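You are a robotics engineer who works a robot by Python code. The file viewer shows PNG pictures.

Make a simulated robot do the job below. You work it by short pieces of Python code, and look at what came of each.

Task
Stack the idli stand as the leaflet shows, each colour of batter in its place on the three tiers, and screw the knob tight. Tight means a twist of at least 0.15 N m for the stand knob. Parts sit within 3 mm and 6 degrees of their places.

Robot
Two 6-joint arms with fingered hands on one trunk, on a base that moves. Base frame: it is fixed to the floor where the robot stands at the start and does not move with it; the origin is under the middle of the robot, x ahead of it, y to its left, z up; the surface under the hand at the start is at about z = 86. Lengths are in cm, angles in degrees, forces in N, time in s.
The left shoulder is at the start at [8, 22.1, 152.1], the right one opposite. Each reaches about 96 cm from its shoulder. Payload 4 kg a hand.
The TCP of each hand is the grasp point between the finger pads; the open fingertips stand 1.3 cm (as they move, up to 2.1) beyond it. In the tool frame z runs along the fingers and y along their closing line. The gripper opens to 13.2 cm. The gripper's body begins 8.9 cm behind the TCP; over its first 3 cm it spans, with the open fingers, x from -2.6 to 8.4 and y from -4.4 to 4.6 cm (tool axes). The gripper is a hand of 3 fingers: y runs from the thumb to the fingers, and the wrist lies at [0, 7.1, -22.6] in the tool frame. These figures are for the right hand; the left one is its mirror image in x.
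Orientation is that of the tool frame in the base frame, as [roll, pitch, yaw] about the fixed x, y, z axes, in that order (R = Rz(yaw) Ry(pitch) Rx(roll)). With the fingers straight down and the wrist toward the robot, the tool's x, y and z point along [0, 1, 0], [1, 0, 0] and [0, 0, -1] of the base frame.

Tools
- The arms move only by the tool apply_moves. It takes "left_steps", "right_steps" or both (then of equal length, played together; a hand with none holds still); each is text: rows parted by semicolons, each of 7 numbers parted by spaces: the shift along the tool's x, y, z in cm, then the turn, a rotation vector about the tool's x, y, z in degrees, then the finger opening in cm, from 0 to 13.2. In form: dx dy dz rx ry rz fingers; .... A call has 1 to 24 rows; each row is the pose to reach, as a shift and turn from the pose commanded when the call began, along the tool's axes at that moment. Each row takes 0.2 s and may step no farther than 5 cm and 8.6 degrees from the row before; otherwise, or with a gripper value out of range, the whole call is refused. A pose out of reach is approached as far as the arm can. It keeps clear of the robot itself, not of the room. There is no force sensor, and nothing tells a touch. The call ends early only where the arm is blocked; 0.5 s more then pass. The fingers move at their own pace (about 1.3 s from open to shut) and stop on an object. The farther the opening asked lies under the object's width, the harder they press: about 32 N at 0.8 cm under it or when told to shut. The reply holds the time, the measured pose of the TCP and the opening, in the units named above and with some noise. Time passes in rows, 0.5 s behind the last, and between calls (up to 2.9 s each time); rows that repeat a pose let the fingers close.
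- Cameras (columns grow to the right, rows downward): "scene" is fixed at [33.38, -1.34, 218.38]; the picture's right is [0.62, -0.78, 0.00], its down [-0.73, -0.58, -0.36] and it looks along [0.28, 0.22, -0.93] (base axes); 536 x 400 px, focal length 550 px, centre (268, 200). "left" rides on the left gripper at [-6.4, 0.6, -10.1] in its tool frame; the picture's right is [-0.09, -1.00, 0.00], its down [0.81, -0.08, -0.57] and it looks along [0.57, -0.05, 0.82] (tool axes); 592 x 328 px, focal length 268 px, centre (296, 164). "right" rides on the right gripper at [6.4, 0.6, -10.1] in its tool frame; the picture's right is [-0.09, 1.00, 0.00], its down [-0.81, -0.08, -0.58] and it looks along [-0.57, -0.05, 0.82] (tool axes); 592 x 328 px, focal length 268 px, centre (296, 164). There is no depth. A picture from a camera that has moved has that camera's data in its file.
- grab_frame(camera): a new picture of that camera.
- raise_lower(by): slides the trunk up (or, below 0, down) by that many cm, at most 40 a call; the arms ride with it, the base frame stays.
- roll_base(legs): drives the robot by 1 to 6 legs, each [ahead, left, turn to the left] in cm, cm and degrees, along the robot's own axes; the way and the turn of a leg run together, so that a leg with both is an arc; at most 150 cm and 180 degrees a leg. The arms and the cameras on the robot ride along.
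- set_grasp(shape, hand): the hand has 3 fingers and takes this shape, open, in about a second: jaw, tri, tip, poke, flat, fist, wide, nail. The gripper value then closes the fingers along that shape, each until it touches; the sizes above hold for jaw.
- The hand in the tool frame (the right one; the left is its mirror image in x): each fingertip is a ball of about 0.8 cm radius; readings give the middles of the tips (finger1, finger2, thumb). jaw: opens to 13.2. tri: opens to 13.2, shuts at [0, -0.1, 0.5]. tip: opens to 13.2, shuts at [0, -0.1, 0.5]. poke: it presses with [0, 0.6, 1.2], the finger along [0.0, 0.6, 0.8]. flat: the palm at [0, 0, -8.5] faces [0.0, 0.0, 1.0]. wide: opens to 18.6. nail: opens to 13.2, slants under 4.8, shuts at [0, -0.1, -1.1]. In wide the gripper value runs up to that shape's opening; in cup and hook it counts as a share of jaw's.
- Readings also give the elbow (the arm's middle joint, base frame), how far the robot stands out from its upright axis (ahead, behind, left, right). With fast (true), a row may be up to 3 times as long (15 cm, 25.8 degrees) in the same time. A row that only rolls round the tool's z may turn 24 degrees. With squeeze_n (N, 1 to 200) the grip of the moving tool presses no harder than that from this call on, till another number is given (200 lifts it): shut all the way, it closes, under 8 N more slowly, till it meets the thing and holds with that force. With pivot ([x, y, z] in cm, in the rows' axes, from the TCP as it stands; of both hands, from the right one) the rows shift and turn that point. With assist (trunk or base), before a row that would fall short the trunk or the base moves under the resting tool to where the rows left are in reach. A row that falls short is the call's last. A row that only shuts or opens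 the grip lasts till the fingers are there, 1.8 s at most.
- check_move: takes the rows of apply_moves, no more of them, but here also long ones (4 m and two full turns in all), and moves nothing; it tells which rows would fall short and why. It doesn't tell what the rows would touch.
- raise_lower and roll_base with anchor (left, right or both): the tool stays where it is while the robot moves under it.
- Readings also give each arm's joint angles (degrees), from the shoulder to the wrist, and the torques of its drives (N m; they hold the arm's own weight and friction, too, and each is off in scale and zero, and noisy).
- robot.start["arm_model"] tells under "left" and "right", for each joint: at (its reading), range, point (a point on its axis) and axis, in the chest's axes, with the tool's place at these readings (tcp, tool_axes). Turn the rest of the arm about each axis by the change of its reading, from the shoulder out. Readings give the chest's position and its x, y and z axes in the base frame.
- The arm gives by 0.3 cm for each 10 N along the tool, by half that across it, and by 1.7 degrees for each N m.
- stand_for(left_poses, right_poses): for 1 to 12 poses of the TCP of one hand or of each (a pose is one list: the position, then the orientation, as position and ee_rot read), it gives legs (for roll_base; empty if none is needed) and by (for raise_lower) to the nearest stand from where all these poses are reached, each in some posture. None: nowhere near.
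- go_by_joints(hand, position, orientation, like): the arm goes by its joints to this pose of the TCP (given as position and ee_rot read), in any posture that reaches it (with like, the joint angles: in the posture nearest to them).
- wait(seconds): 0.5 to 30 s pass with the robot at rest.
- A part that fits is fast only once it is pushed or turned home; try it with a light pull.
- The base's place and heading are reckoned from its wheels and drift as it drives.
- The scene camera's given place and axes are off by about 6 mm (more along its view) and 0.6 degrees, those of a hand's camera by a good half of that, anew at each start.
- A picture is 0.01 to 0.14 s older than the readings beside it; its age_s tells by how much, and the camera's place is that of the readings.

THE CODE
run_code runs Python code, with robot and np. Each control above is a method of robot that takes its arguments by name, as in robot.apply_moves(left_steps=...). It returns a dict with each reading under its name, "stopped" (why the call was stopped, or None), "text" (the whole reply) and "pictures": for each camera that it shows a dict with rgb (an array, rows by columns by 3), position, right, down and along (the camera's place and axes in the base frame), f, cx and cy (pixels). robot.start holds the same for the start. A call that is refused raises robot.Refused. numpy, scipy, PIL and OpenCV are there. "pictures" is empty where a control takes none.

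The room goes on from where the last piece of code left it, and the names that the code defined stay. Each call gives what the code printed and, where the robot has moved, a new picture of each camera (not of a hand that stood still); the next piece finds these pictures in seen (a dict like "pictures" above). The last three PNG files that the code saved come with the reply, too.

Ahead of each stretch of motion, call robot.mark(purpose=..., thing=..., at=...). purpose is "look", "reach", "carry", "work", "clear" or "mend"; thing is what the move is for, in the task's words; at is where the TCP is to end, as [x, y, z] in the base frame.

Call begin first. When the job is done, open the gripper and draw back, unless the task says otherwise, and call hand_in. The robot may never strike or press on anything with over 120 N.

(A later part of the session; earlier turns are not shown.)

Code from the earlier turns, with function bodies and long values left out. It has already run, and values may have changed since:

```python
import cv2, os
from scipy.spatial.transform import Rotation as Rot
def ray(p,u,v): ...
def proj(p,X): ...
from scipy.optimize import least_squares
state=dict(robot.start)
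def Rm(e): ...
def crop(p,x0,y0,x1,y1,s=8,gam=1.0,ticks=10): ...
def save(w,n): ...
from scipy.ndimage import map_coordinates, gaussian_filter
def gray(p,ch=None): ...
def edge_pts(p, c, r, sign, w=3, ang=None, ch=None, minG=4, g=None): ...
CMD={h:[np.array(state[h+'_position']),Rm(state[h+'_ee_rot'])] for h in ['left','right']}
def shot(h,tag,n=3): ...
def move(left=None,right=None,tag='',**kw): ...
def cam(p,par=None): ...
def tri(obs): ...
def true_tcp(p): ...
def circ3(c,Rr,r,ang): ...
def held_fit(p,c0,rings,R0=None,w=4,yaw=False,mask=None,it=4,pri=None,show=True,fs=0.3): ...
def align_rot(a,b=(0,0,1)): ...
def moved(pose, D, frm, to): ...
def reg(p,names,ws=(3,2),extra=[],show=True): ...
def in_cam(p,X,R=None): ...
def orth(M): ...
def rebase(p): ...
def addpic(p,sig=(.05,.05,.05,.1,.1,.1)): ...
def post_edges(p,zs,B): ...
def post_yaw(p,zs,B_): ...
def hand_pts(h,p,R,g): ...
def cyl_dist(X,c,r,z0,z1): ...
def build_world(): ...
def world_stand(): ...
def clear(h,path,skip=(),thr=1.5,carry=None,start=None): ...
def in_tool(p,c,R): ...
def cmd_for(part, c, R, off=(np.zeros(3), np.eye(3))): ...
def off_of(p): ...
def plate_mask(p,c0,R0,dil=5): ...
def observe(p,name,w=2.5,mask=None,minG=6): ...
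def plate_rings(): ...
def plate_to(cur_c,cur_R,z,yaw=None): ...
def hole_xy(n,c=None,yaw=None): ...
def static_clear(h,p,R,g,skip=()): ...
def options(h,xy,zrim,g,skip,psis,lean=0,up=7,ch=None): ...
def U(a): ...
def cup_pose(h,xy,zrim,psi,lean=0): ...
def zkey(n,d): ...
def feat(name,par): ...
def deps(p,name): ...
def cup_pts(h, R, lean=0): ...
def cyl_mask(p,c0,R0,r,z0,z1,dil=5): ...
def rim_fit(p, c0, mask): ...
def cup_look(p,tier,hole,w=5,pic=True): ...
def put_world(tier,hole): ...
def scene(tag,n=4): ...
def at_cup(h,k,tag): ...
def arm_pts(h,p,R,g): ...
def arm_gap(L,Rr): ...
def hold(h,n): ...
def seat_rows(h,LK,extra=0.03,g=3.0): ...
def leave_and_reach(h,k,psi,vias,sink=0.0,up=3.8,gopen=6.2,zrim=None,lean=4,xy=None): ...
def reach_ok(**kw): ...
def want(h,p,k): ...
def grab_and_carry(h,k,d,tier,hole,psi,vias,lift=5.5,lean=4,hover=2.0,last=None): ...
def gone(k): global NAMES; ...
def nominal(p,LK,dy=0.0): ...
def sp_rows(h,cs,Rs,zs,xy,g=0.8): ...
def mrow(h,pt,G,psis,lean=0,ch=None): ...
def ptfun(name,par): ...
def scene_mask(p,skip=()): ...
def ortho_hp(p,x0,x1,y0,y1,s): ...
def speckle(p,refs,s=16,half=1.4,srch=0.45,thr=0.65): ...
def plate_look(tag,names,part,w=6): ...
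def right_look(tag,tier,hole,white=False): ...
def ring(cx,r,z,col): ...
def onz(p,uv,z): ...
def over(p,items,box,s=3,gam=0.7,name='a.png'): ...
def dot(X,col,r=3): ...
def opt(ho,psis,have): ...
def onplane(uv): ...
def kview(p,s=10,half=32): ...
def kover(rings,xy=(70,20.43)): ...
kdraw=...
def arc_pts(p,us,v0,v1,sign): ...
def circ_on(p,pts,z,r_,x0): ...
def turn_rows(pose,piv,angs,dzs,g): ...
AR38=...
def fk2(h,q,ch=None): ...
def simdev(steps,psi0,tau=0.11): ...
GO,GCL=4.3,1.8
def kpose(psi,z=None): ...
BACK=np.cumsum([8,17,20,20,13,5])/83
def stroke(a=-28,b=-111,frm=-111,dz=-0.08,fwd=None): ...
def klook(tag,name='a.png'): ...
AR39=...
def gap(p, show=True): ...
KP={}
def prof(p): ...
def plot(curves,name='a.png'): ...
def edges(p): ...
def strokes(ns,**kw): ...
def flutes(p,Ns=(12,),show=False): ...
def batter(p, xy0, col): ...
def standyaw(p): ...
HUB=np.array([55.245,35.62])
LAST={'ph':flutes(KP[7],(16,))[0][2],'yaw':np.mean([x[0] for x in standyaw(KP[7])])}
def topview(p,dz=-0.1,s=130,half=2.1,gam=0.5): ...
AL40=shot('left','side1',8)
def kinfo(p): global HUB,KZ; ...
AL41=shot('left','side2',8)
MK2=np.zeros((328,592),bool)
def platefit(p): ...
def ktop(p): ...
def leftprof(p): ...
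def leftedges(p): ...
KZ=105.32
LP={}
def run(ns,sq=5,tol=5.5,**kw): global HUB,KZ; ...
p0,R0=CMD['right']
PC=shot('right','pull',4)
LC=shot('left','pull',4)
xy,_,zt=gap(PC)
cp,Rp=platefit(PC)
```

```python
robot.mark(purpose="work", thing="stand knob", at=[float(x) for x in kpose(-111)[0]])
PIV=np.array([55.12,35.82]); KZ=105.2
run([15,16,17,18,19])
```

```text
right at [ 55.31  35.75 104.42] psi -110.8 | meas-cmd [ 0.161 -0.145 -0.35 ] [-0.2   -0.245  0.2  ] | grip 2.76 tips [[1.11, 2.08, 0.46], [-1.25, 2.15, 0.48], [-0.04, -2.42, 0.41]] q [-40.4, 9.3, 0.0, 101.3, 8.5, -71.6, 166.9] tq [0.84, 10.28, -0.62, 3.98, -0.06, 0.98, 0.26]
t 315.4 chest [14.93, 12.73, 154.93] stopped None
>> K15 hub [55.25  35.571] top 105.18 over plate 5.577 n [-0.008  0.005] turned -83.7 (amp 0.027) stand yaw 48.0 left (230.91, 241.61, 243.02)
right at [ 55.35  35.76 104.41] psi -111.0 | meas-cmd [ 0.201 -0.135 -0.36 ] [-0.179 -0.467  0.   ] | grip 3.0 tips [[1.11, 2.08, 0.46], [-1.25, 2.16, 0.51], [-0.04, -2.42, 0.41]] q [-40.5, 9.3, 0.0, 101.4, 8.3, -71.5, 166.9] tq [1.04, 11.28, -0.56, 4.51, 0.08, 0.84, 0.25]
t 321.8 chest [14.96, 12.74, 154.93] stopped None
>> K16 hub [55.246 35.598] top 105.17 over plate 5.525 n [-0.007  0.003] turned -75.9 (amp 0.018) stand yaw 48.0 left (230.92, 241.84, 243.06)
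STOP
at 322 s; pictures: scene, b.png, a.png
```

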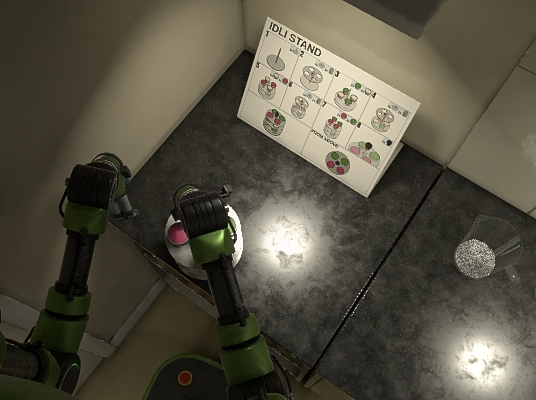

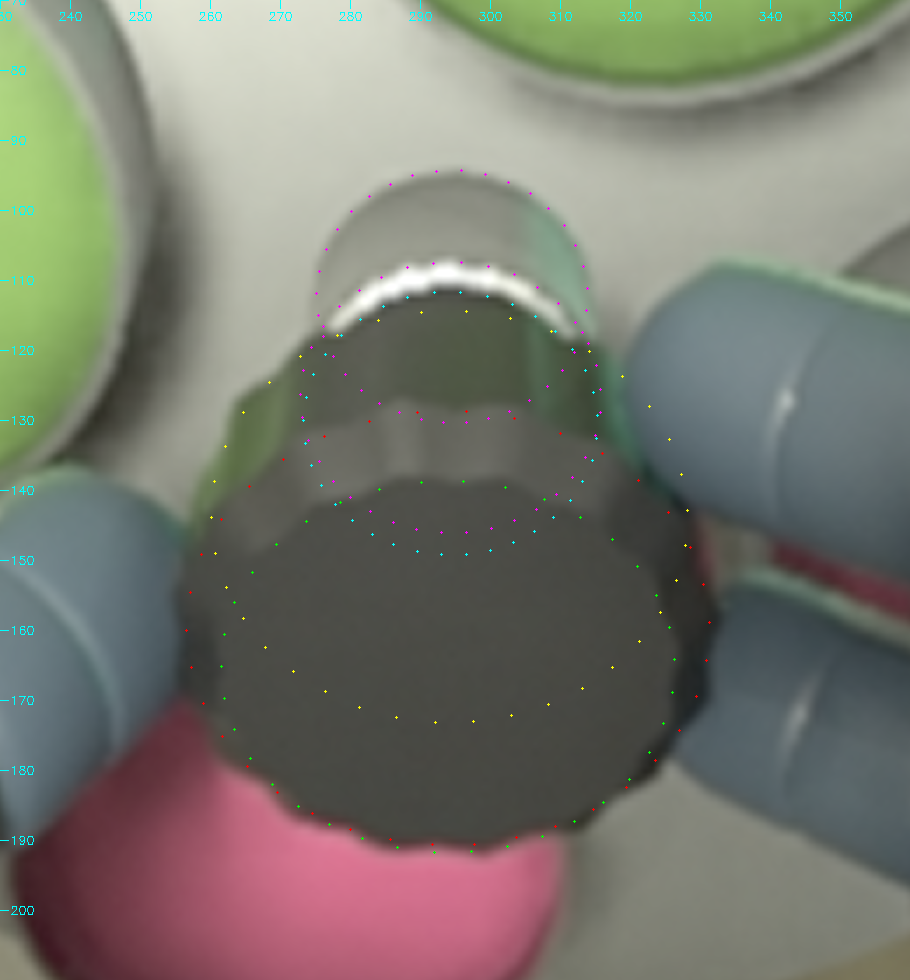

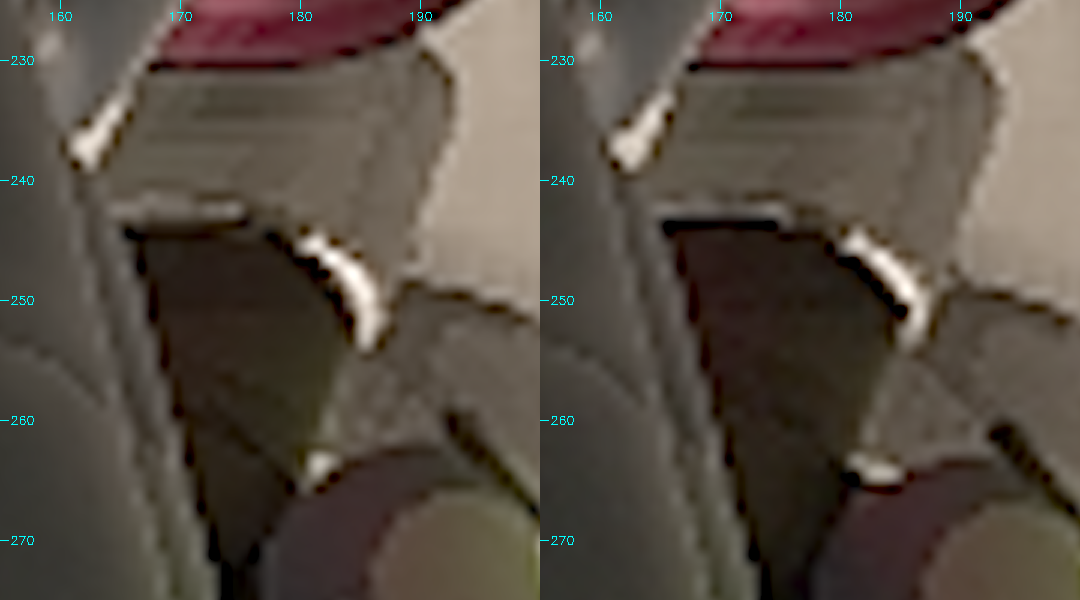

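```python
def flutes2(p):
    xy,_,zt=gap(p,False); zt=zt if abs(zt-105.2)<0.5 else 105.45
    t,R=true_tcp(p); c=cam(p); g=gaussian_filter(p['rgb'].astype(float).max(2),0.4); a0=np.arctan2(R[1,0],R[0,0])
    th=np.radians(np.arange(140,222,1.5)); rs=np.arange(1.15,1.62,0.004); out=[]
    for a in th:
        uv=proj(c,np.c_[xy[0]+rs*np.cos(a0+a),xy[1]+rs*np.sin(a0+a),np.full_like(rs,zt)])
        v=map_coordinates(g,[uv[:,1]-.5,uv[:,0]-.5],order=3); d=np.clip(np.gradient(v),0,None)**3; out.append((rs*d).sum()/max(d.sum(),1e-9))
    out=np.array(out); x=th-np.pi; A=np.c_[np.cos(16*th),np.sin(16*th),np.ones_like(th),x,x**2]; k=np.linalg.lstsq(A,out,rcond=None)[0]
    return round(float(np.hypot(k[0],k[1])),3),round(float((np.degrees(np.arctan2(k[1],k[0]))/16+np.degrees(a0))%22.5),1)
prev=None
for p in [AR38,AR39]+[KP[n] for n in sorted(KP)]:
    a,ph=flutes2(p); print(p['tag'],a,ph,flutes(p,(16,))[0][1:],'' if prev is None else '%.1f'%((ph-prev+82+11.25)%22.5-11.25-82)); prev=ph
```

```text
K1 0.029 16.1 (0.026, 17.5) 
K2 0.025 4.2 (0.023, 4.7) -79.4
K3 0.027 12.1 (0.023, 11.9) -82.1
K4 0.019 17.4 (0.021, 6.1) -84.7
K5 0.019 5.4 (0.014, 6.3) -79.5
K6 0.026 13.3 (0.034, 13.0) -82.1
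K7 0.015 20.4 (0.026, 19.5) -82.9
K8 0.023 7.3 (0.023, 10.3) -80.6
K9 0.022 13.9 (0.027, 14.4) -83.4
K10 0.018 0.5 (0.016, 0.1) -80.9
K11 0.023 9.0 (0.024, 10.3) -81.5
K12 0.025 16.7 (0.036, 15.7) -82.3
K13 0.018 3.4 (0.018, 4.8) -80.8
K14 0.021 11.5 (0.034, 13.3) -81.9
K15 0.018 18.2 (0.029, 19.4) -83.3
K16 0.019 5.7 (0.018, 11.2) -80.0
at 322 s; pictures: none, as the robot has not moved
```

```python
LAST.update(ph=flutes2(KP[16])[1])
def run(ns,sq=5,tol=4.2,**kw):
    global KZ,HUB
    for n in ns:
        r=move(None,stroke(**kw),squeeze_n=sq); p=KP[n]=shot('right','K%d'%n,3); addpic(p)
        xy,gp,zt=gap(p,False); HUB=xy
        if abs(zt-KZ)<0.2: KZ=zt
        amp,ph=flutes2(p); yw=standyaw(p); y=np.mean([x[0] for x in yw]); cp,Rp=platefit(p)
        turned=((ph-LAST['ph'])+82+11.25)%22.5-11.25-82
        print('>> K%d hub %s top %.2f over plate %.3f n %s turned %.1f (amp %.3f) stand yaw %.1f'%(n,xy,zt,zt-cp[2],Rp[:2,2],turned,amp,y))
        bad=abs(turned+81.7)>tol or abs(y-LAST['yaw'])>1.0 or r['stopped']
        LAST.update(ph=ph,yaw=y)
        if bad: print('STOP'); break
    LP[n]=shot('left','L%d'%n,4)
    kdraw(p,np.r_[HUB,KZ],box=(230,70,360,210),gam=0.7,name='b.png',extra=[((*HUB,101.5),1.15,(255,0,255)),((*HUB,99.6),1.15,(255,0,255))])
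    save(np.hstack([crop(q,155,225,200,275,12,0.4) for q in (AL41,LP[n])]),'a.png')
ZC=104.78
run([17,18,19,20,21,22])
```

```text
right at [ 55.36  35.77 104.44] psi -111.0 | meas-cmd [ 0.211 -0.125 -0.26 ] [-0.237 -0.338 -0.   ] | grip 2.72 tips [[1.11, 2.08, 0.46], [-1.25, 2.16, 0.51], [0.02, -2.22, 0.33]] q [-40.4, 9.4, 0.0, 101.3, 8.4, -71.6, 166.9] tq [0.1, 10.76, -0.54, 4.34, 0.17, 1.05, 0.41]
t 327.5 chest [14.9, 12.53, 154.94] stopped None
>> K17 hub [55.34  35.647] top 105.15 over plate 5.549 n [-0.008  0.002] turned -81.4 (amp 0.022) stand yaw 47.5
right at [ 55.48  35.74 104.39] psi -110.9 | meas-cmd [ 0.331 -0.155 -0.31 ] [-0.085 -0.503  0.1  ] | grip 2.65 tips [[1.17, 2.06, 0.47], [-1.25, 2.16, 0.51], [0.02, -2.22, 0.33]] q [-40.4, 9.2, 0.0, 101.5, 8.5, -71.3, 166.8] tq [-0.31, 9.91, -0.69, 3.84, 0.33, 0.46, 0.62]
t 333.1 chest [14.93, 12.54, 154.95] stopped None
>> K18 hub [55.322 35.591] top 105.13 over plate 5.551 n [-0.007  0.003] turned -74.9 (amp 0.021) stand yaw 46.4
STOP
at 333 s; pictures: scene, right, b.png, a.png
```

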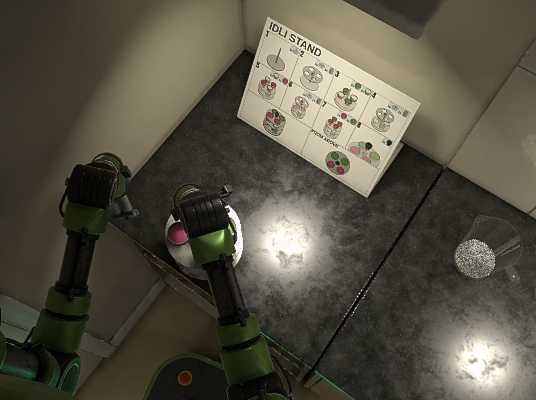

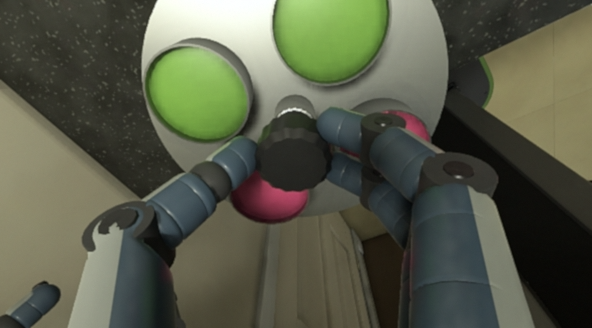

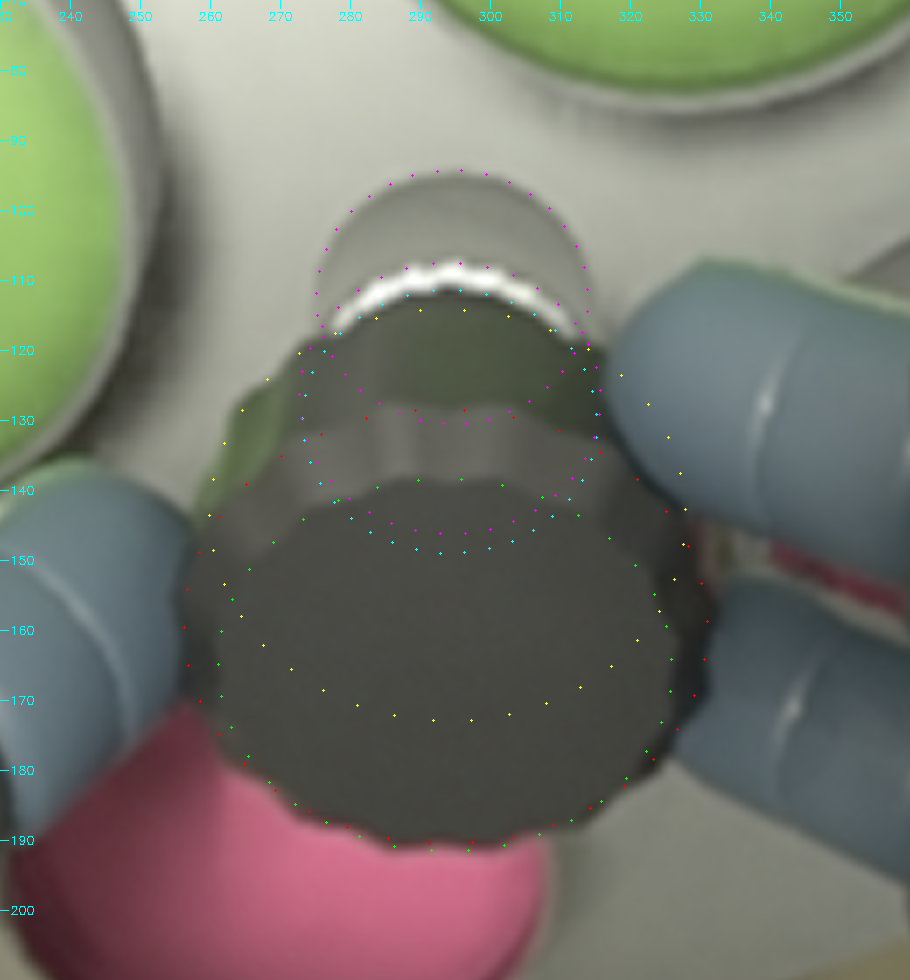

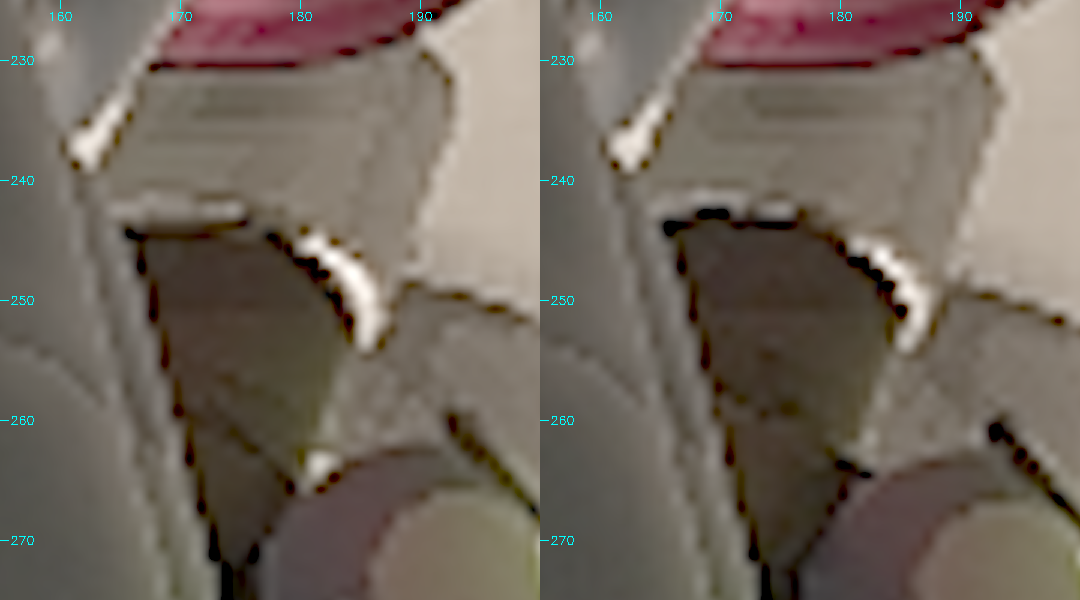

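```python
LP[18]=shot('left','L18',8)
a,b=LP[16],LP[18]
box=(150,85,300,300)
w1,w2=crop(a,*box,4,0.5),crop(b,*box,4,0.5)
save(np.hstack([w1,w2]),'a.png')
d=gaussian_filter(gray(b)-gray(a),0.6); q=dict(rgb=np.clip(128+d*6,0,255)[...,None].repeat(3,2)); save(crop(q,*box,4,1.0),'b.png')
print([ (n,KP[n]['q'][6]) for n in (16,17,18)])
```

```text
[(16, np.float64(166.9)), (17, np.float64(166.9)), (18, np.float64(166.8))]
at 333 s; pictures: a.png, b.png
```

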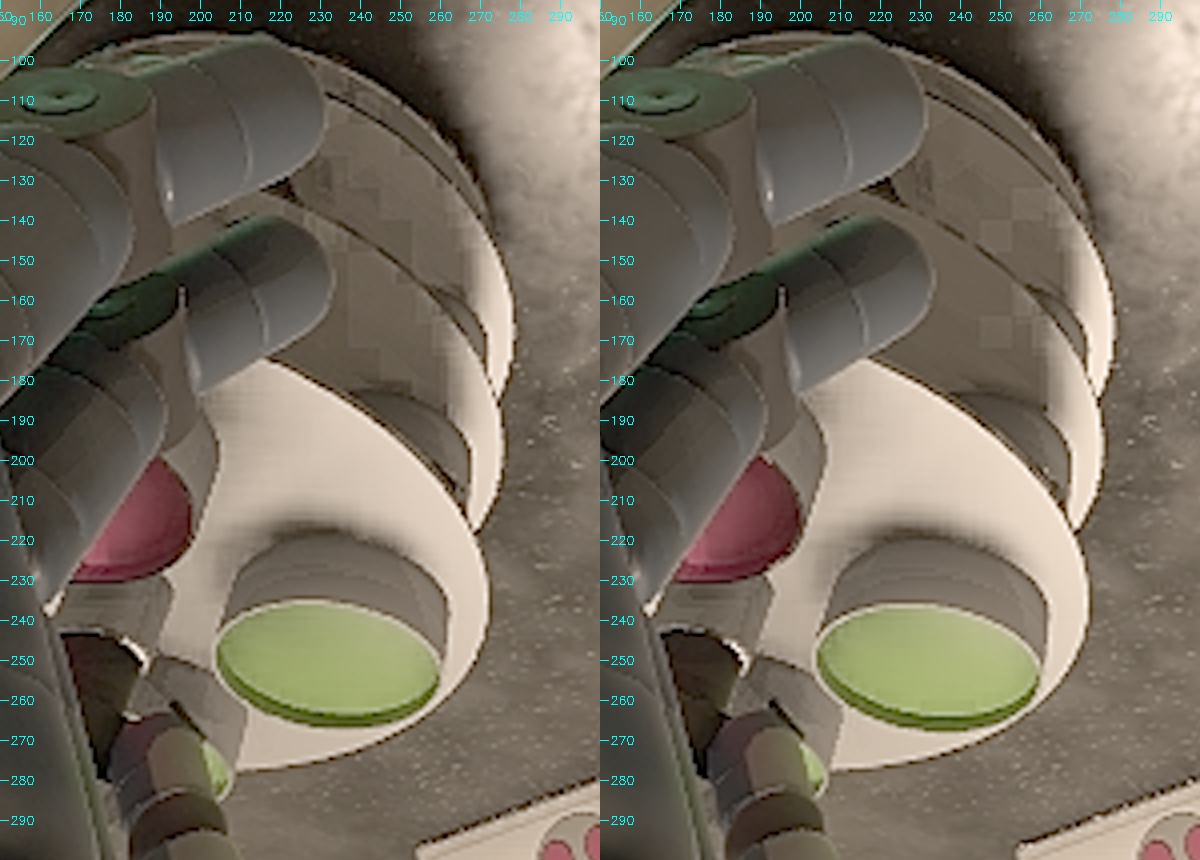

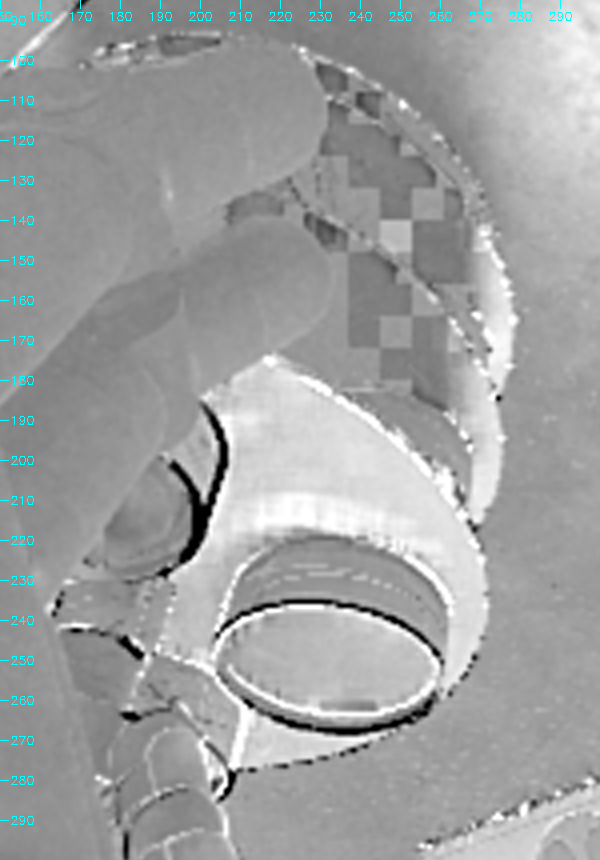

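```python
TQ0=np.array([[0.53,11.01,-0.51,3.83,0.1,0.7,0.3],[1.82,11.05,-0.58,4.8,-0.36,0.97,0.06],[1.98,10.67,-0.61,3.45,-0.11,0.72,0.13],[0.13,9.72,-0.78,3.91,0.21,0.35,0.42],[2.26,11.86,-0.52,4.15,-0.47,1.13,-0.01],[2.3,10.86,-0.5,4.0,-0.5,0.85,0.02],[0.38,10.05,-0.59,3.9,0.1,0.85,0.33],[0.4,10.23,-0.54,4.25,0.31,0.32,0.44],[-0.14,9.01,-0.62,3.67,0.23,0.17,0.43],[0.34,11.08,-0.61,4.44,0.06,1.0,0.35],[0.35,10.9,-0.73,4.38,0.02,1.06,0.32],[2.21,10.99,-0.54,3.55,-0.17,0.72,0.09],[1.71,10.07,-0.68,3.91,-0.43,0.94,0.03],[0.84,10.28,-0.62,3.98,-0.06,0.98,0.26],[1.04,11.28,-0.56,4.51,0.08,0.84,0.25]])
def jac(h,q):
    p,R=fk2(h,q); J=np.zeros((6,7))
    for i in range(7):
        q2=np.array(q,float); q2[i]+=0.01; p2,R2=fk2(h,q2); J[:3,i]=(p2-p)/100/np.radians(0.01); J[3:,i]=Rot.from_matrix(R2@R.T).as_rotvec()/np.radians(0.01)
    return J
Jk=jac('right',KP[18]['q']); I6=[0,1,3,4,5,6]
mu0=TQ0.mean(0)[I6]; C0=np.cov(TQ0[:,I6].T)+np.diag([.15,.15,.1,.03,.03,.02])**2
jz=-Jk[5,I6]   # drive torques per N m that the hand exerts clockwise
def twist(tq):
    w=np.linalg.solve(C0,jz); return float(w@(np.array(tq)[I6]-mu0)/(w@jz)),float((w@jz)**-0.5)
print(jz,'K17',twist([0.1,10.76,-0.54,4.34,0.17,1.05,0.41]),'K18',twist([-0.31,9.91,-0.69,3.84,0.33,0.46,0.62]))
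g_=robot.grab_frame(camera='left'); print(list(g_.keys()))
```

```text
[ 1.    -0.001 -0.001 -0.355  0.137  0.762] K17 (0.03204875822697204, 0.0331326408505055) K18 (0.14858594697268218, 0.0331326408505055)
['stopped', 'text', 'taken', 'pictures']
at 333 s; pictures: none, as the robot has not moved
```

```python
A0=-81
rows=[(*kpose(-111),GO)]+[(*kpose(a),GO) for a in (-104,-92,-84,A0)]+[(*kpose(A0),GCL)]*2
rows+=[(*kpose(a,ZC-dz),GCL) for a,dz in ((-84,0.05),(-90,0.1),(-94,0.12),(-96,0.12))]
r=move(None,rows,squeeze_n=12)
def tinfo(tag):
    p=shot('right',tag,4); addpic(p); l=shot('left','L'+tag,6); LP[tag]=l; KP2[tag]=p
    xy,gp,zt=gap(p,False); cp,Rp=platefit(p); t,R=true_tcp(p)
    print(tag,'psi %.1f'%np.degrees(np.arctan2(R[1,1],R[0,1])),'hub',xy,'top over plate %.2f'%(zt-cp[2]),'flutes',flutes2(p),flutes(p,(16,))[0][1:],'T3 yaw',standyaw(p),'twist',np.round(twist(state['right_joint torques']),2))
    d=gaussian_filter(gray(l)*gray(LP[18])[100:290,200:280].mean()/gray(l)[100:290,200:280].mean()-gray(LP[18]),0.6); q=dict(rgb=np.clip(128+d*6,0,255)[...,None].repeat(3,2))
    save(np.hstack([crop(l,150,85,300,300,4,0.5),crop(q,150,85,300,300,4,1.0)]),'a.png')
    return p
KP2={}
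print('before',flutes2(KP[18]),standyaw(KP[18]))
p=tinfo('T1')
```

```text
right at [ 55.48  35.79 104.38] psi -95.8 | meas-cmd [ 0.352 -0.11  -0.28 ] [-0.12  -0.189  0.2  ] | grip 2.95 tips [[1.18, 1.95, 0.44], [-1.25, 2.16, 0.51], [0.01, -2.22, 0.32]] q [-38.1, 10.3, 0.0, 100.0, 19.5, -75.3, 150.4] tq [0.41, 10.07, -0.53, 3.45, 0.17, 0.05, 0.54]
t 337.4 chest [14.93, 12.58, 154.95] stopped None
before (0.021, 6.9) [(46.9, 5.11, 74), (45.9, 5.06, 52)]
T1 psi -95.8 hub [55.354 35.655] top over plate 5.55 flutes (0.023, 18.5) (0.028, 20.5) T3 yaw [(46.0, 5.07, 90), (44.3, 5.11, 58)] twist [0.17 0.03]
at 337 s; pictures: scene, right, a.png
```

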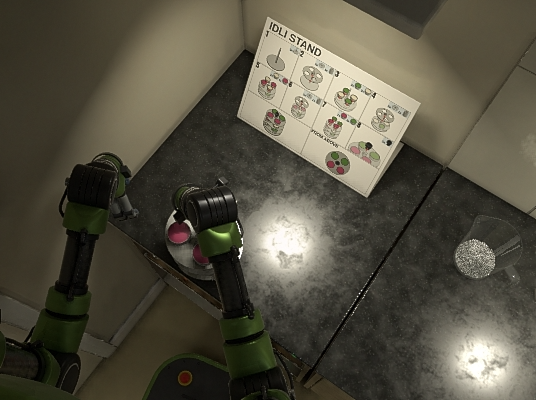

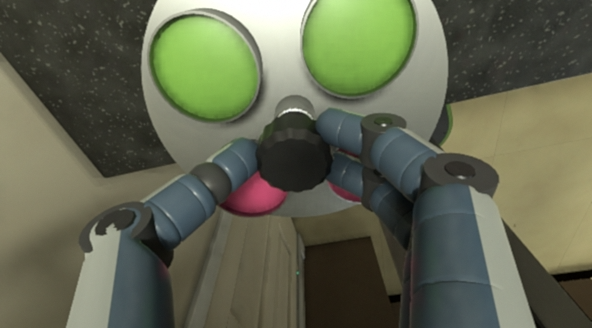

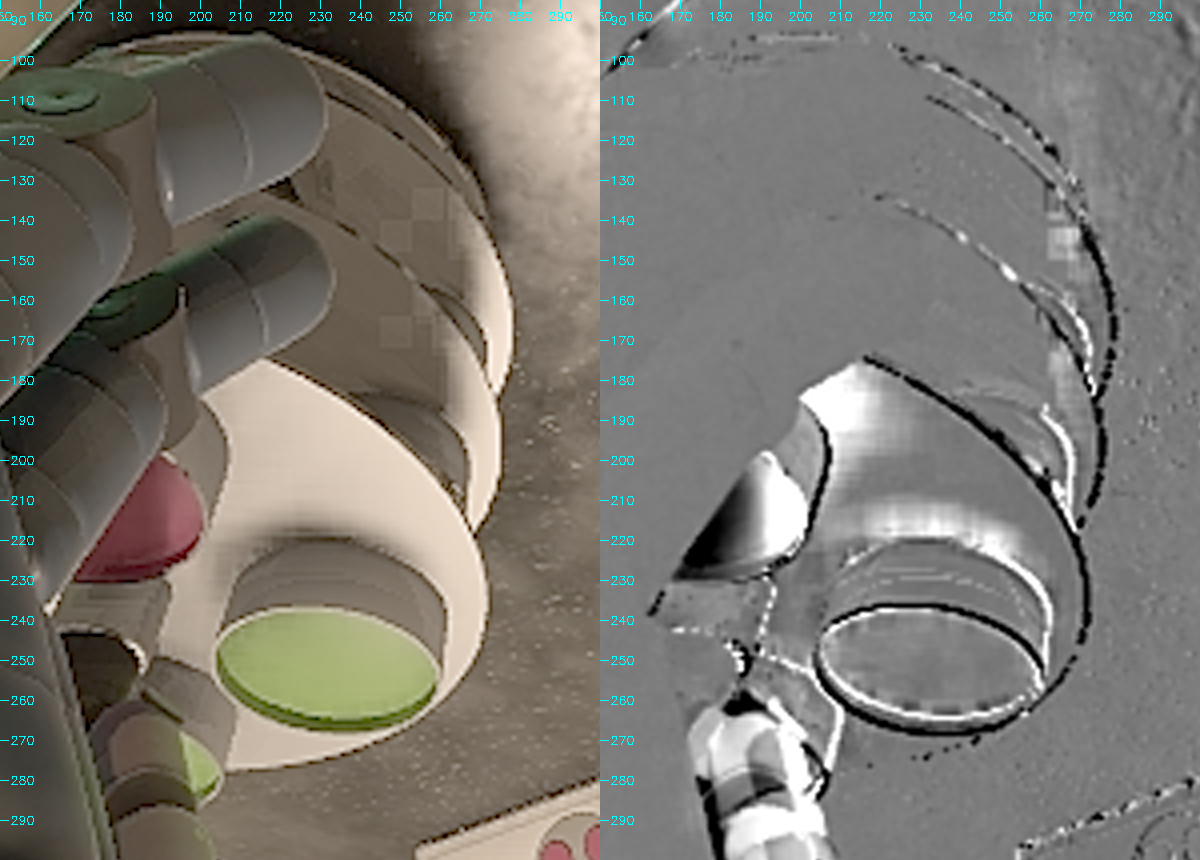

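```python
ML=np.zeros((328,592),np.uint8)
cv2.fillPoly(ML,[np.array([(0,60),(200,90),(225,92),(236,110),(232,128),(218,134),(230,140),(238,158),(228,174),(203,186),(163,240),(180,290),(180,328),(0,328)])],1)
ML=ML.astype(bool)
def ringxy(p,cref,c0,r_,z,sign=0,extra=None,w=2.5,step=2.0,rng=(0,360)):
    g=gaussian_filter(gray(p),0.6); xy=np.array(c0,float)
    for k in range(3):
        uv=edge_pts(cref,np.r_[xy,z],r_,sign,w if k==0 else 1.5,np.radians(np.arange(rng[0],rng[1],step)),None,4,g)
        m=ML if extra is None else ML|extra
        uv=uv[~m[uv[:,1].astype(int),uv[:,0].astype(int)]]
        o=cref['position']; X=np.array([o+ray(cref,*q)*(z-o[2])/ray(cref,*q)[2] for q in uv])[:,:2]
        s=least_squares(lambda x:np.linalg.norm(X-x,axis=1)-r_,xy,loss='cauchy',f_scale=0.06); xy=s.x
    return xy,len(uv),uv
cref=cam(AL41)
def discmask(z,r_=8.85):
    m=np.zeros((328,592),np.uint8); cv2.fillPoly(m,[np.round(proj(cref,circ3(np.array([55.25,35.62,z]),np.eye(3),r_,np.radians(np.arange(0,360,4))))).astype(np.int32)],1); return m.astype(bool)
M3,M2=discmask(99.6),discmask(94.6)
items={'T3rim':((55.25,35.62),8.7,99.6,None,(-20,120)),'T2rim':((55.25,35.62),8.7,94.6,M3,(20,120)),'T1rim':((55.25,35.62),8.7,89.65,M2,(30,120)),
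 'T3BL':(hole_xy('BL',(55.25,35.62),46.5),2.65,101.37,None,(0,360)),'T2BL':(hole_xy('BL',(55.25,35.62),46.5),2.62,94.65,M3,(20,150)),'T1BL':(hole_xy('BL',(55.25,35.62),46.5),2.62,89.7,M2,(20,150))}
RES={}
for nm,p in (('K10',AL41),('K14',LP[14]),('K16',LP[16]),('K18',LP[18]),('T1',LP['T1'])):
    w=crop(p,150,85,300,300,5,0.5); o={}
    for k,(c0,r_,z,ex,rng) in items.items():
        xy,n,uv=ringxy(p,cref,c0,r_,z,0,ex,step=1.0 if r_>5 else 2.0,rng=rng); o[k]=xy
        for u,v in (uv-(150,85))*5: cv2.circle(w,(int(u),int(v)),1,(0,255,255),-1)
    RES[nm]=o; print(nm,{k:np.round(v,2).tolist() for k,v in o.items()})
    print('    yaw',[round(float(np.degrees(np.arctan2(*(o[t+'BL']-o[t+'rim'])[::-1]))),2) for t in('T1','T2','T3')])
save(w,'a.png')
```

```text
K10 {'T3rim': [55.2, 35.61], 'T2rim': [55.18, 35.63], 'T1rim': [55.18, 35.66], 'T3BL': [58.68, 39.48], 'T2BL': [58.81, 39.48], 'T1BL': [58.97, 39.46]}
    yaw [45.05, 46.72, 48.04]
K14 {'T3rim': [55.24, 35.59], 'T2rim': [55.21, 35.62], 'T1rim': [55.22, 35.65], 'T3BL': [58.72, 39.44], 'T2BL': [58.85, 39.46], 'T1BL': [59.0, 39.45]}
    yaw [45.12, 46.52, 47.89]
K16 {'T3rim': [55.21, 35.62], 'T2rim': [55.21, 35.64], 'T1rim': [55.2, 35.67], 'T3BL': [58.68, 39.47], 'T2BL': [58.81, 39.49], 'T1BL': [58.98, 39.48]}
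    yaw [45.22, 46.9, 48.03]
K18 {'T3rim': [55.19, 35.64], 'T2rim': [55.19, 35.66], 'T1rim': [55.19, 35.68], 'T3BL': [58.8, 39.42], 'T2BL': [58.89, 39.45], 'T1BL': [59.0, 39.46]}
    yaw [44.78, 45.66, 46.3]
T1 {'T3rim': [55.18, 35.61], 'T2rim': [55.18, 35.62], 'T1rim': [55.18, 35.65], 'T3BL': [58.88, 39.35], 'T2BL': [58.91, 39.37], 'T1BL': [59.02, 39.4]}
    yaw [44.36, 45.15, 45.26]
at 337 s; pictures: a.png
```

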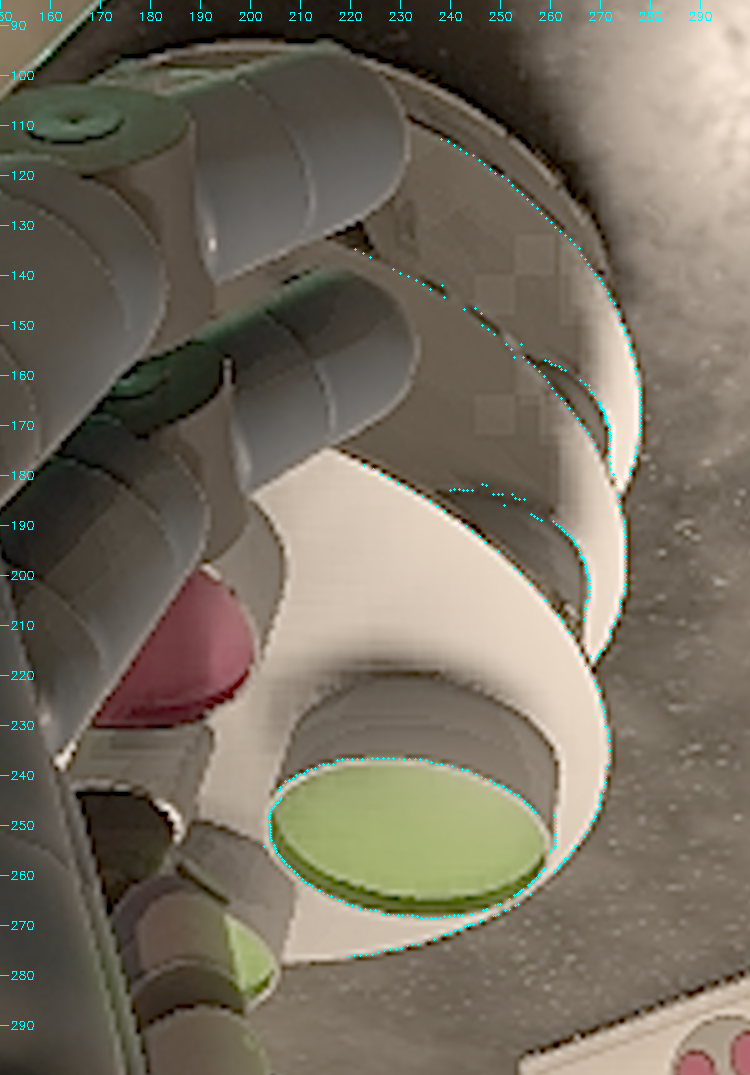

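```python
def tiers(p):
    o={k:ringxy(p,cref,c0,r_,z,0,ex,step=1.0 if r_>5 else 2.0,rng=rng)[0] for k,(c0,r_,z,ex,rng) in items.items()}
    y=np.array([np.degrees(np.arctan2(*(o[t+'BL']-o[t+'rim'])[::-1])) for t in('T1','T2','T3')])
    print('tier turn since before seating',np.round(y-[45.13,46.71,47.99],2),'centres',[np.round(o[t+'rim'],2).tolist() for t in('T1','T2','T3')])
r=move(None,[(*kpose(a,ZC-0.1),GCL) for a in (-104,-111)])
p=tinfo('T2'); tiers(LP['T2'])
```

```text
right at [ 55.5   35.74 104.39] psi -110.7 | meas-cmd [ 0.351 -0.155 -0.29 ] [-0.085 -0.503  0.3  ] | grip 2.91 tips [[1.18, 1.95, 0.44], [-1.25, 2.16, 0.51], [0.01, -2.22, 0.32]] q [-40.4, 9.2, 0.0, 101.5, 8.7, -71.4, 166.5] tq [-0.02, 8.8, -0.34, 3.46, 0.21, 0.25, 0.58]
t 338.3 chest [14.94, 12.55, 154.95] stopped None
T2 psi -110.6 hub [55.338 35.669] top over plate 5.56 flutes (0.025, 3.9) (0.026, 8.2) T3 yaw [(45.5, 5.11, 74), (44.2, 5.05, 52)] twist [0.17 0.03]
tier turn since before seating [-0.93 -1.68 -3.28] centres [[55.18, 35.66], [55.19, 35.64], [55.18, 35.62]]
at 338 s; pictures: scene, right, a.png
```

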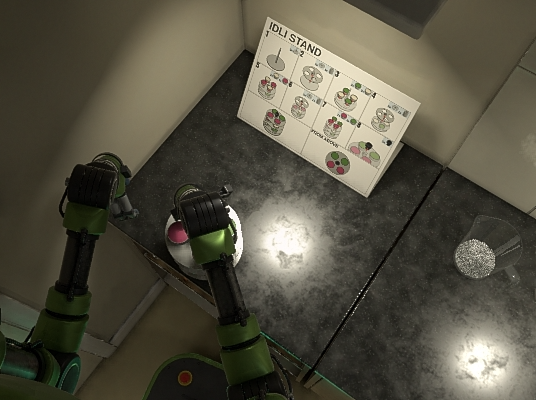

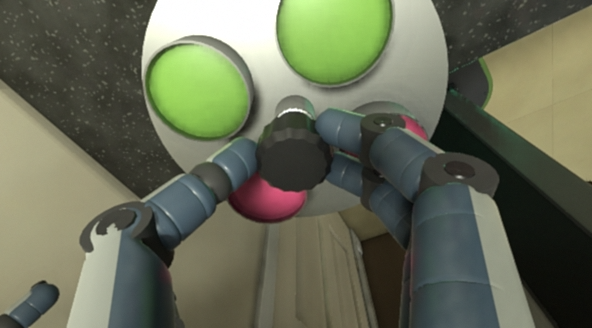

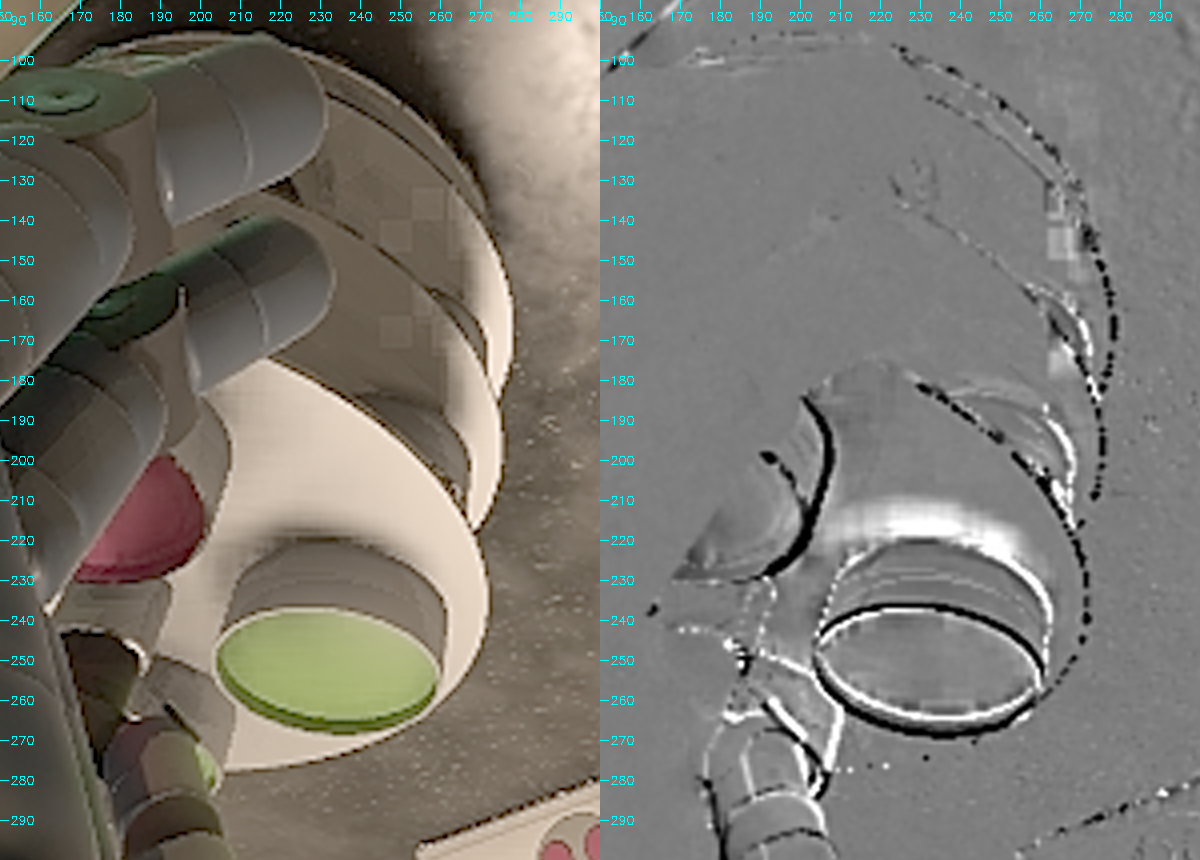

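```python
robot.mark(purpose="mend", thing="stand knob (ease back to bring the crept plates into line)", at=[float(x) for x in kpose(-94,ZC-0.1)[0]])
angs=[-107.5,-104.5]+list(-104.5+0.65*np.arange(1,17))
r=move(None,[(*kpose(a,ZC-0.1),GCL) for a in angs])
p=tinfo('T3'); tiers(LP['T3'])
```

```text
right at [ 55.47  35.76 104.4 ] psi -94.5 | meas-cmd [ 0.344 -0.14  -0.28 ] [-0.229 -0.384 -0.401] | grip 2.88 tips [[1.23, 2.06, 0.56], [-1.21, 2.11, 0.53], [0.01, -2.22, 0.32]] q [-37.9, 10.3, 0.0, 100.1, 20.2, -75.7, 148.9] tq [1.99, 9.29, -0.48, 2.9, -0.06, -0.45, 0.22]
t 342.2 chest [14.98, 12.86, 155.08] stopped None
T3 psi -94.5 hub [55.366 35.607] top over plate 5.56 flutes (0.023, 17.0) (0.028, 20.0) T3 yaw [(48.6, 5.08, 90), (46.9, 5.08, 60)] twist [0.04 0.03]
tier turn since before seating [ 0.33  0.02 -0.14] centres [[55.21, 35.61], [55.22, 35.59], [55.21, 35.57]]
at 342 s; pictures: scene, right, a.png
```

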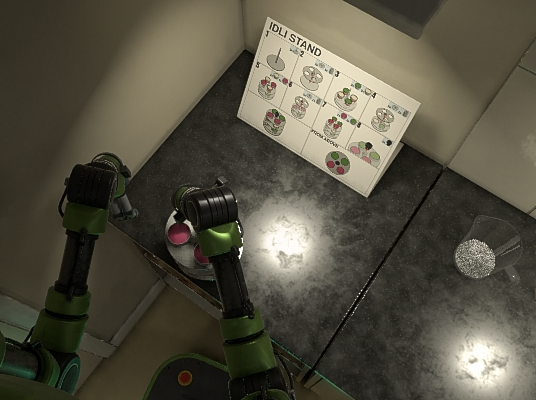

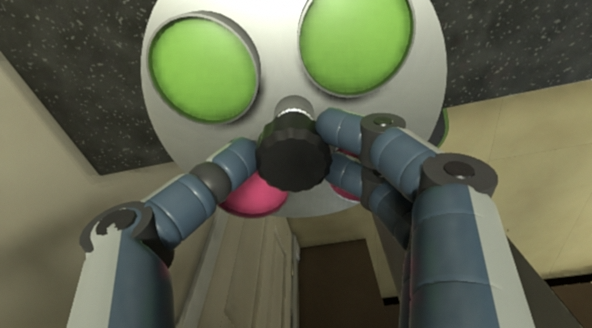

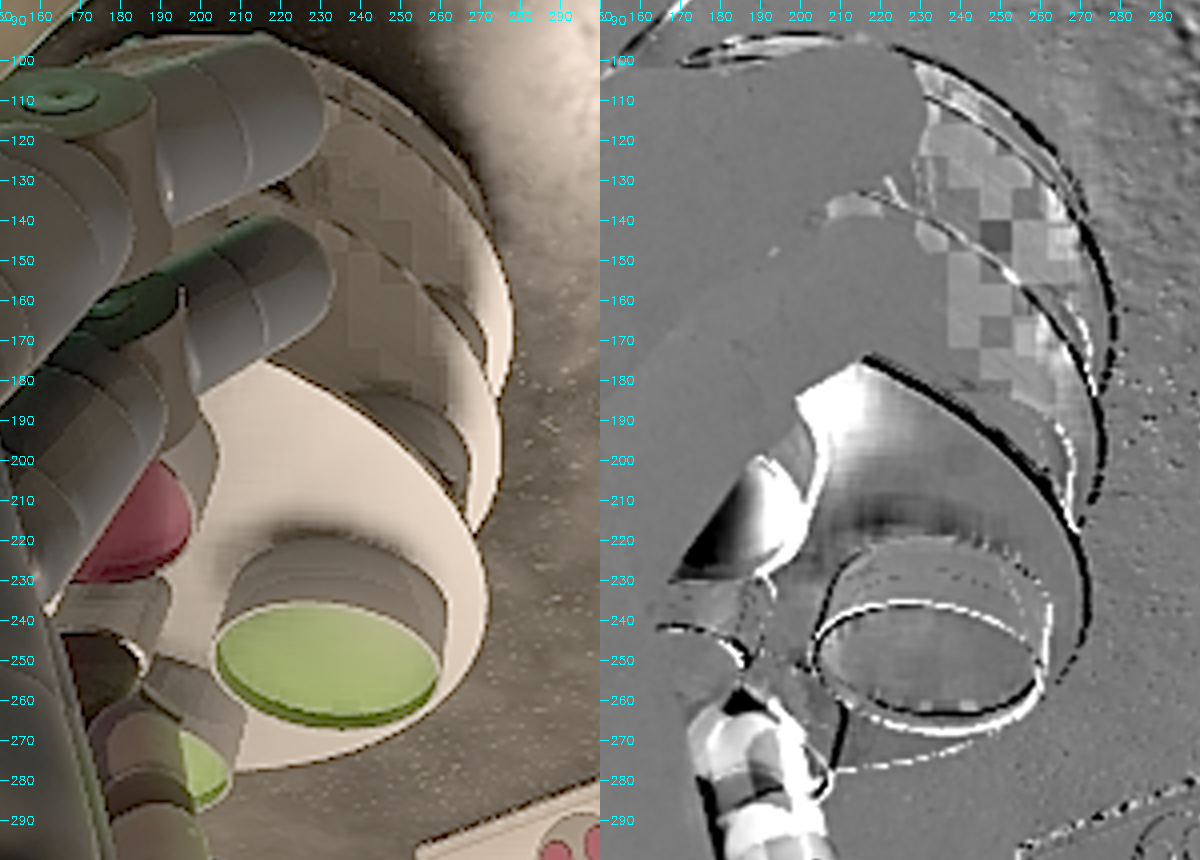

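```python
w=np.linalg.solve(C0,jz); print('weights',w/(w@jz))
Ji=np.linalg.inv(Jk[:,I6].T)
def wrench(tq): return Ji@(np.array(tq)[I6]-mu0)
print('baseline sd',np.array([wrench(x) for x in TQ0]).std(0))
for nm,x in (('K17',[0.1,10.76,-0.54,4.34,0.17,1.05,0.41]),('K18',[-0.31,9.91,-0.69,3.84,0.33,0.46,0.62]),('T2',[-0.02,8.8,-0.34,3.46,0.21,0.25,0.58])): print(nm,wrench(x))
PIV=np.array([55.10,35.83])
robot.mark(purpose="work", thing="stand knob (tighten)", at=[float(x) for x in kpose(-111,ZC-0.2)[0]])
rows=[(*kpose(-94),GO)]+[(*kpose(a),GO) for a in (-87,-76,-69,-66)]+[(*kpose(-66),GCL)]*2
rows+=[(*kpose(a,ZC-dz),GCL) for a,dz in ((-75,0.12),(-88,0.2),(-101,0.2),(-111,0.2))]
r=move(None,rows,squeeze_n=12); print(wrench(state['right_joint torques']))
p=tinfo('T4'); tiers(LP['T4'])
```

```text
weights [ 0.083  0.005 -0.017 -0.34   0.03   1.04 ]
baseline sd [2.385 1.07  0.845 0.203 0.352 0.152]
K17 [-2.201  1.037  0.004  0.133 -0.412 -0.233]
K18 [-3.572  0.78   0.075 -0.218 -0.231 -0.335]
T2 [-4.014 -1.028 -0.892  0.012 -0.344 -0.326]
right at [ 55.5   35.75 104.34] psi -110.9 | meas-cmd [ 0.371 -0.155 -0.24 ] [-0.179 -0.467  0.1  ] | grip 2.89 tips [[1.23, 2.06, 0.56], [-1.19, 2.29, 0.52], [0.01, -2.22, 0.32]] q [-40.5, 9.3, 0.0, 101.3, 8.5, -71.3, 166.7] tq [0.23, 9.68, -0.48, 3.56, 0.13, 0.16, 0.56]
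t 345.9 chest [14.99, 12.66, 154.96] stopped None
[-2.532  0.216  0.158 -0.456  0.005 -0.284]
T4 psi -110.8 hub [55.326 35.624] top over plate 5.53 flutes (0.015, 20.5) (0.025, 18.9) T3 yaw [(47.0, 5.1, 74), (45.5, 5.07, 52)] twist [0.19 0.03]
tier turn since before seating [-0.17 -0.25 -1.63] centres [[55.18, 35.71], [55.18, 35.7], [55.17, 35.68]]
at 346 s; pictures: scene, right, a.png
```

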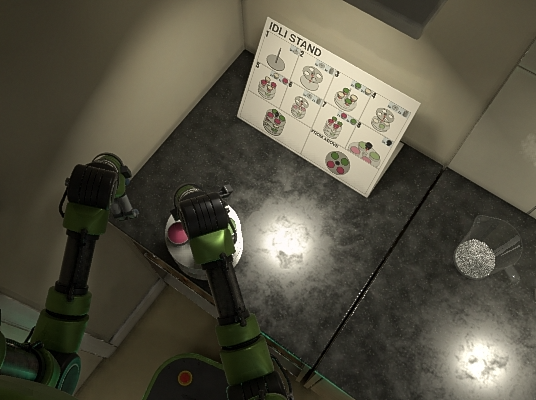

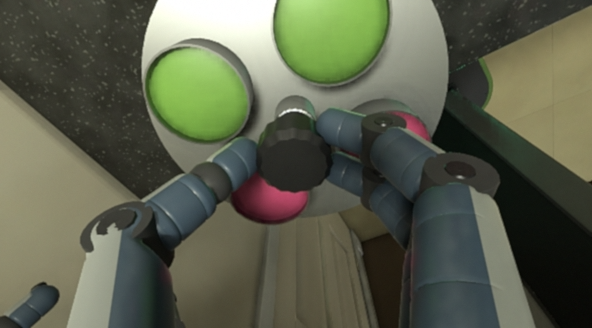

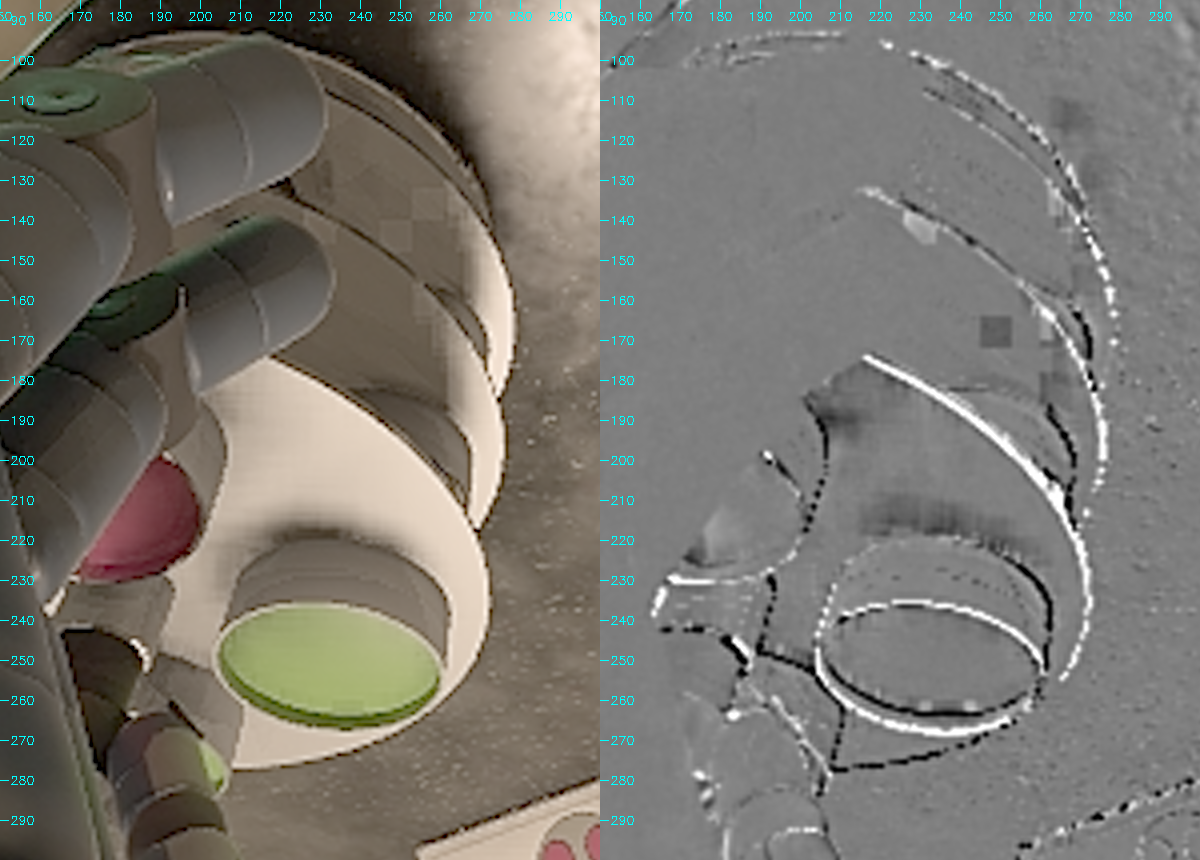

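```python
PIV=np.array([55.07,35.84])
rows=[(*kpose(-111),GO)]+[(*kpose(-111+83*u),GO) for u in BACK]+[(*kpose(-28),GCL)]*2
rows+=[(*kpose(a,ZC-dz),GCL) for a,dz in ((-40,0.12),(-56,0.2),(-70,0.2))]
r=move(None,rows,squeeze_n=14)
p=tinfo('T5'); tiers(LP['T5'])
```

```text
right at [ 55.24  35.8  104.34] psi -69.8 | meas-cmd [ 0.197 -0.115 -0.24 ] [-0.247 -0.197  0.2  ] | grip 2.87 tips [[1.13, 1.96, 0.37], [-1.2, 2.1, 0.51], [0.01, -2.22, 0.32]] q [-35.3, 13.8, 0.0, 95.3, 33.2, -86.7, 125.4] tq [1.54, 10.67, -0.61, 3.45, -0.11, 0.55, 0.37]
t 349.5 chest [14.86, 12.65, 154.95] stopped None
T5 psi -69.8 hub [55.295 35.668] top over plate 5.57 flutes (0.022, 6.0) (0.036, 7.3) T3 yaw [(45.2, 5.11, 58), (44.5, 5.11, 90)] twist [0.2  0.03]
tier turn since before seating [-1.38 -2.37 -3.45] centres [[55.21, 35.64], [55.2, 35.62], [55.19, 35.62]]
at 350 s; pictures: scene, right, a.png
```

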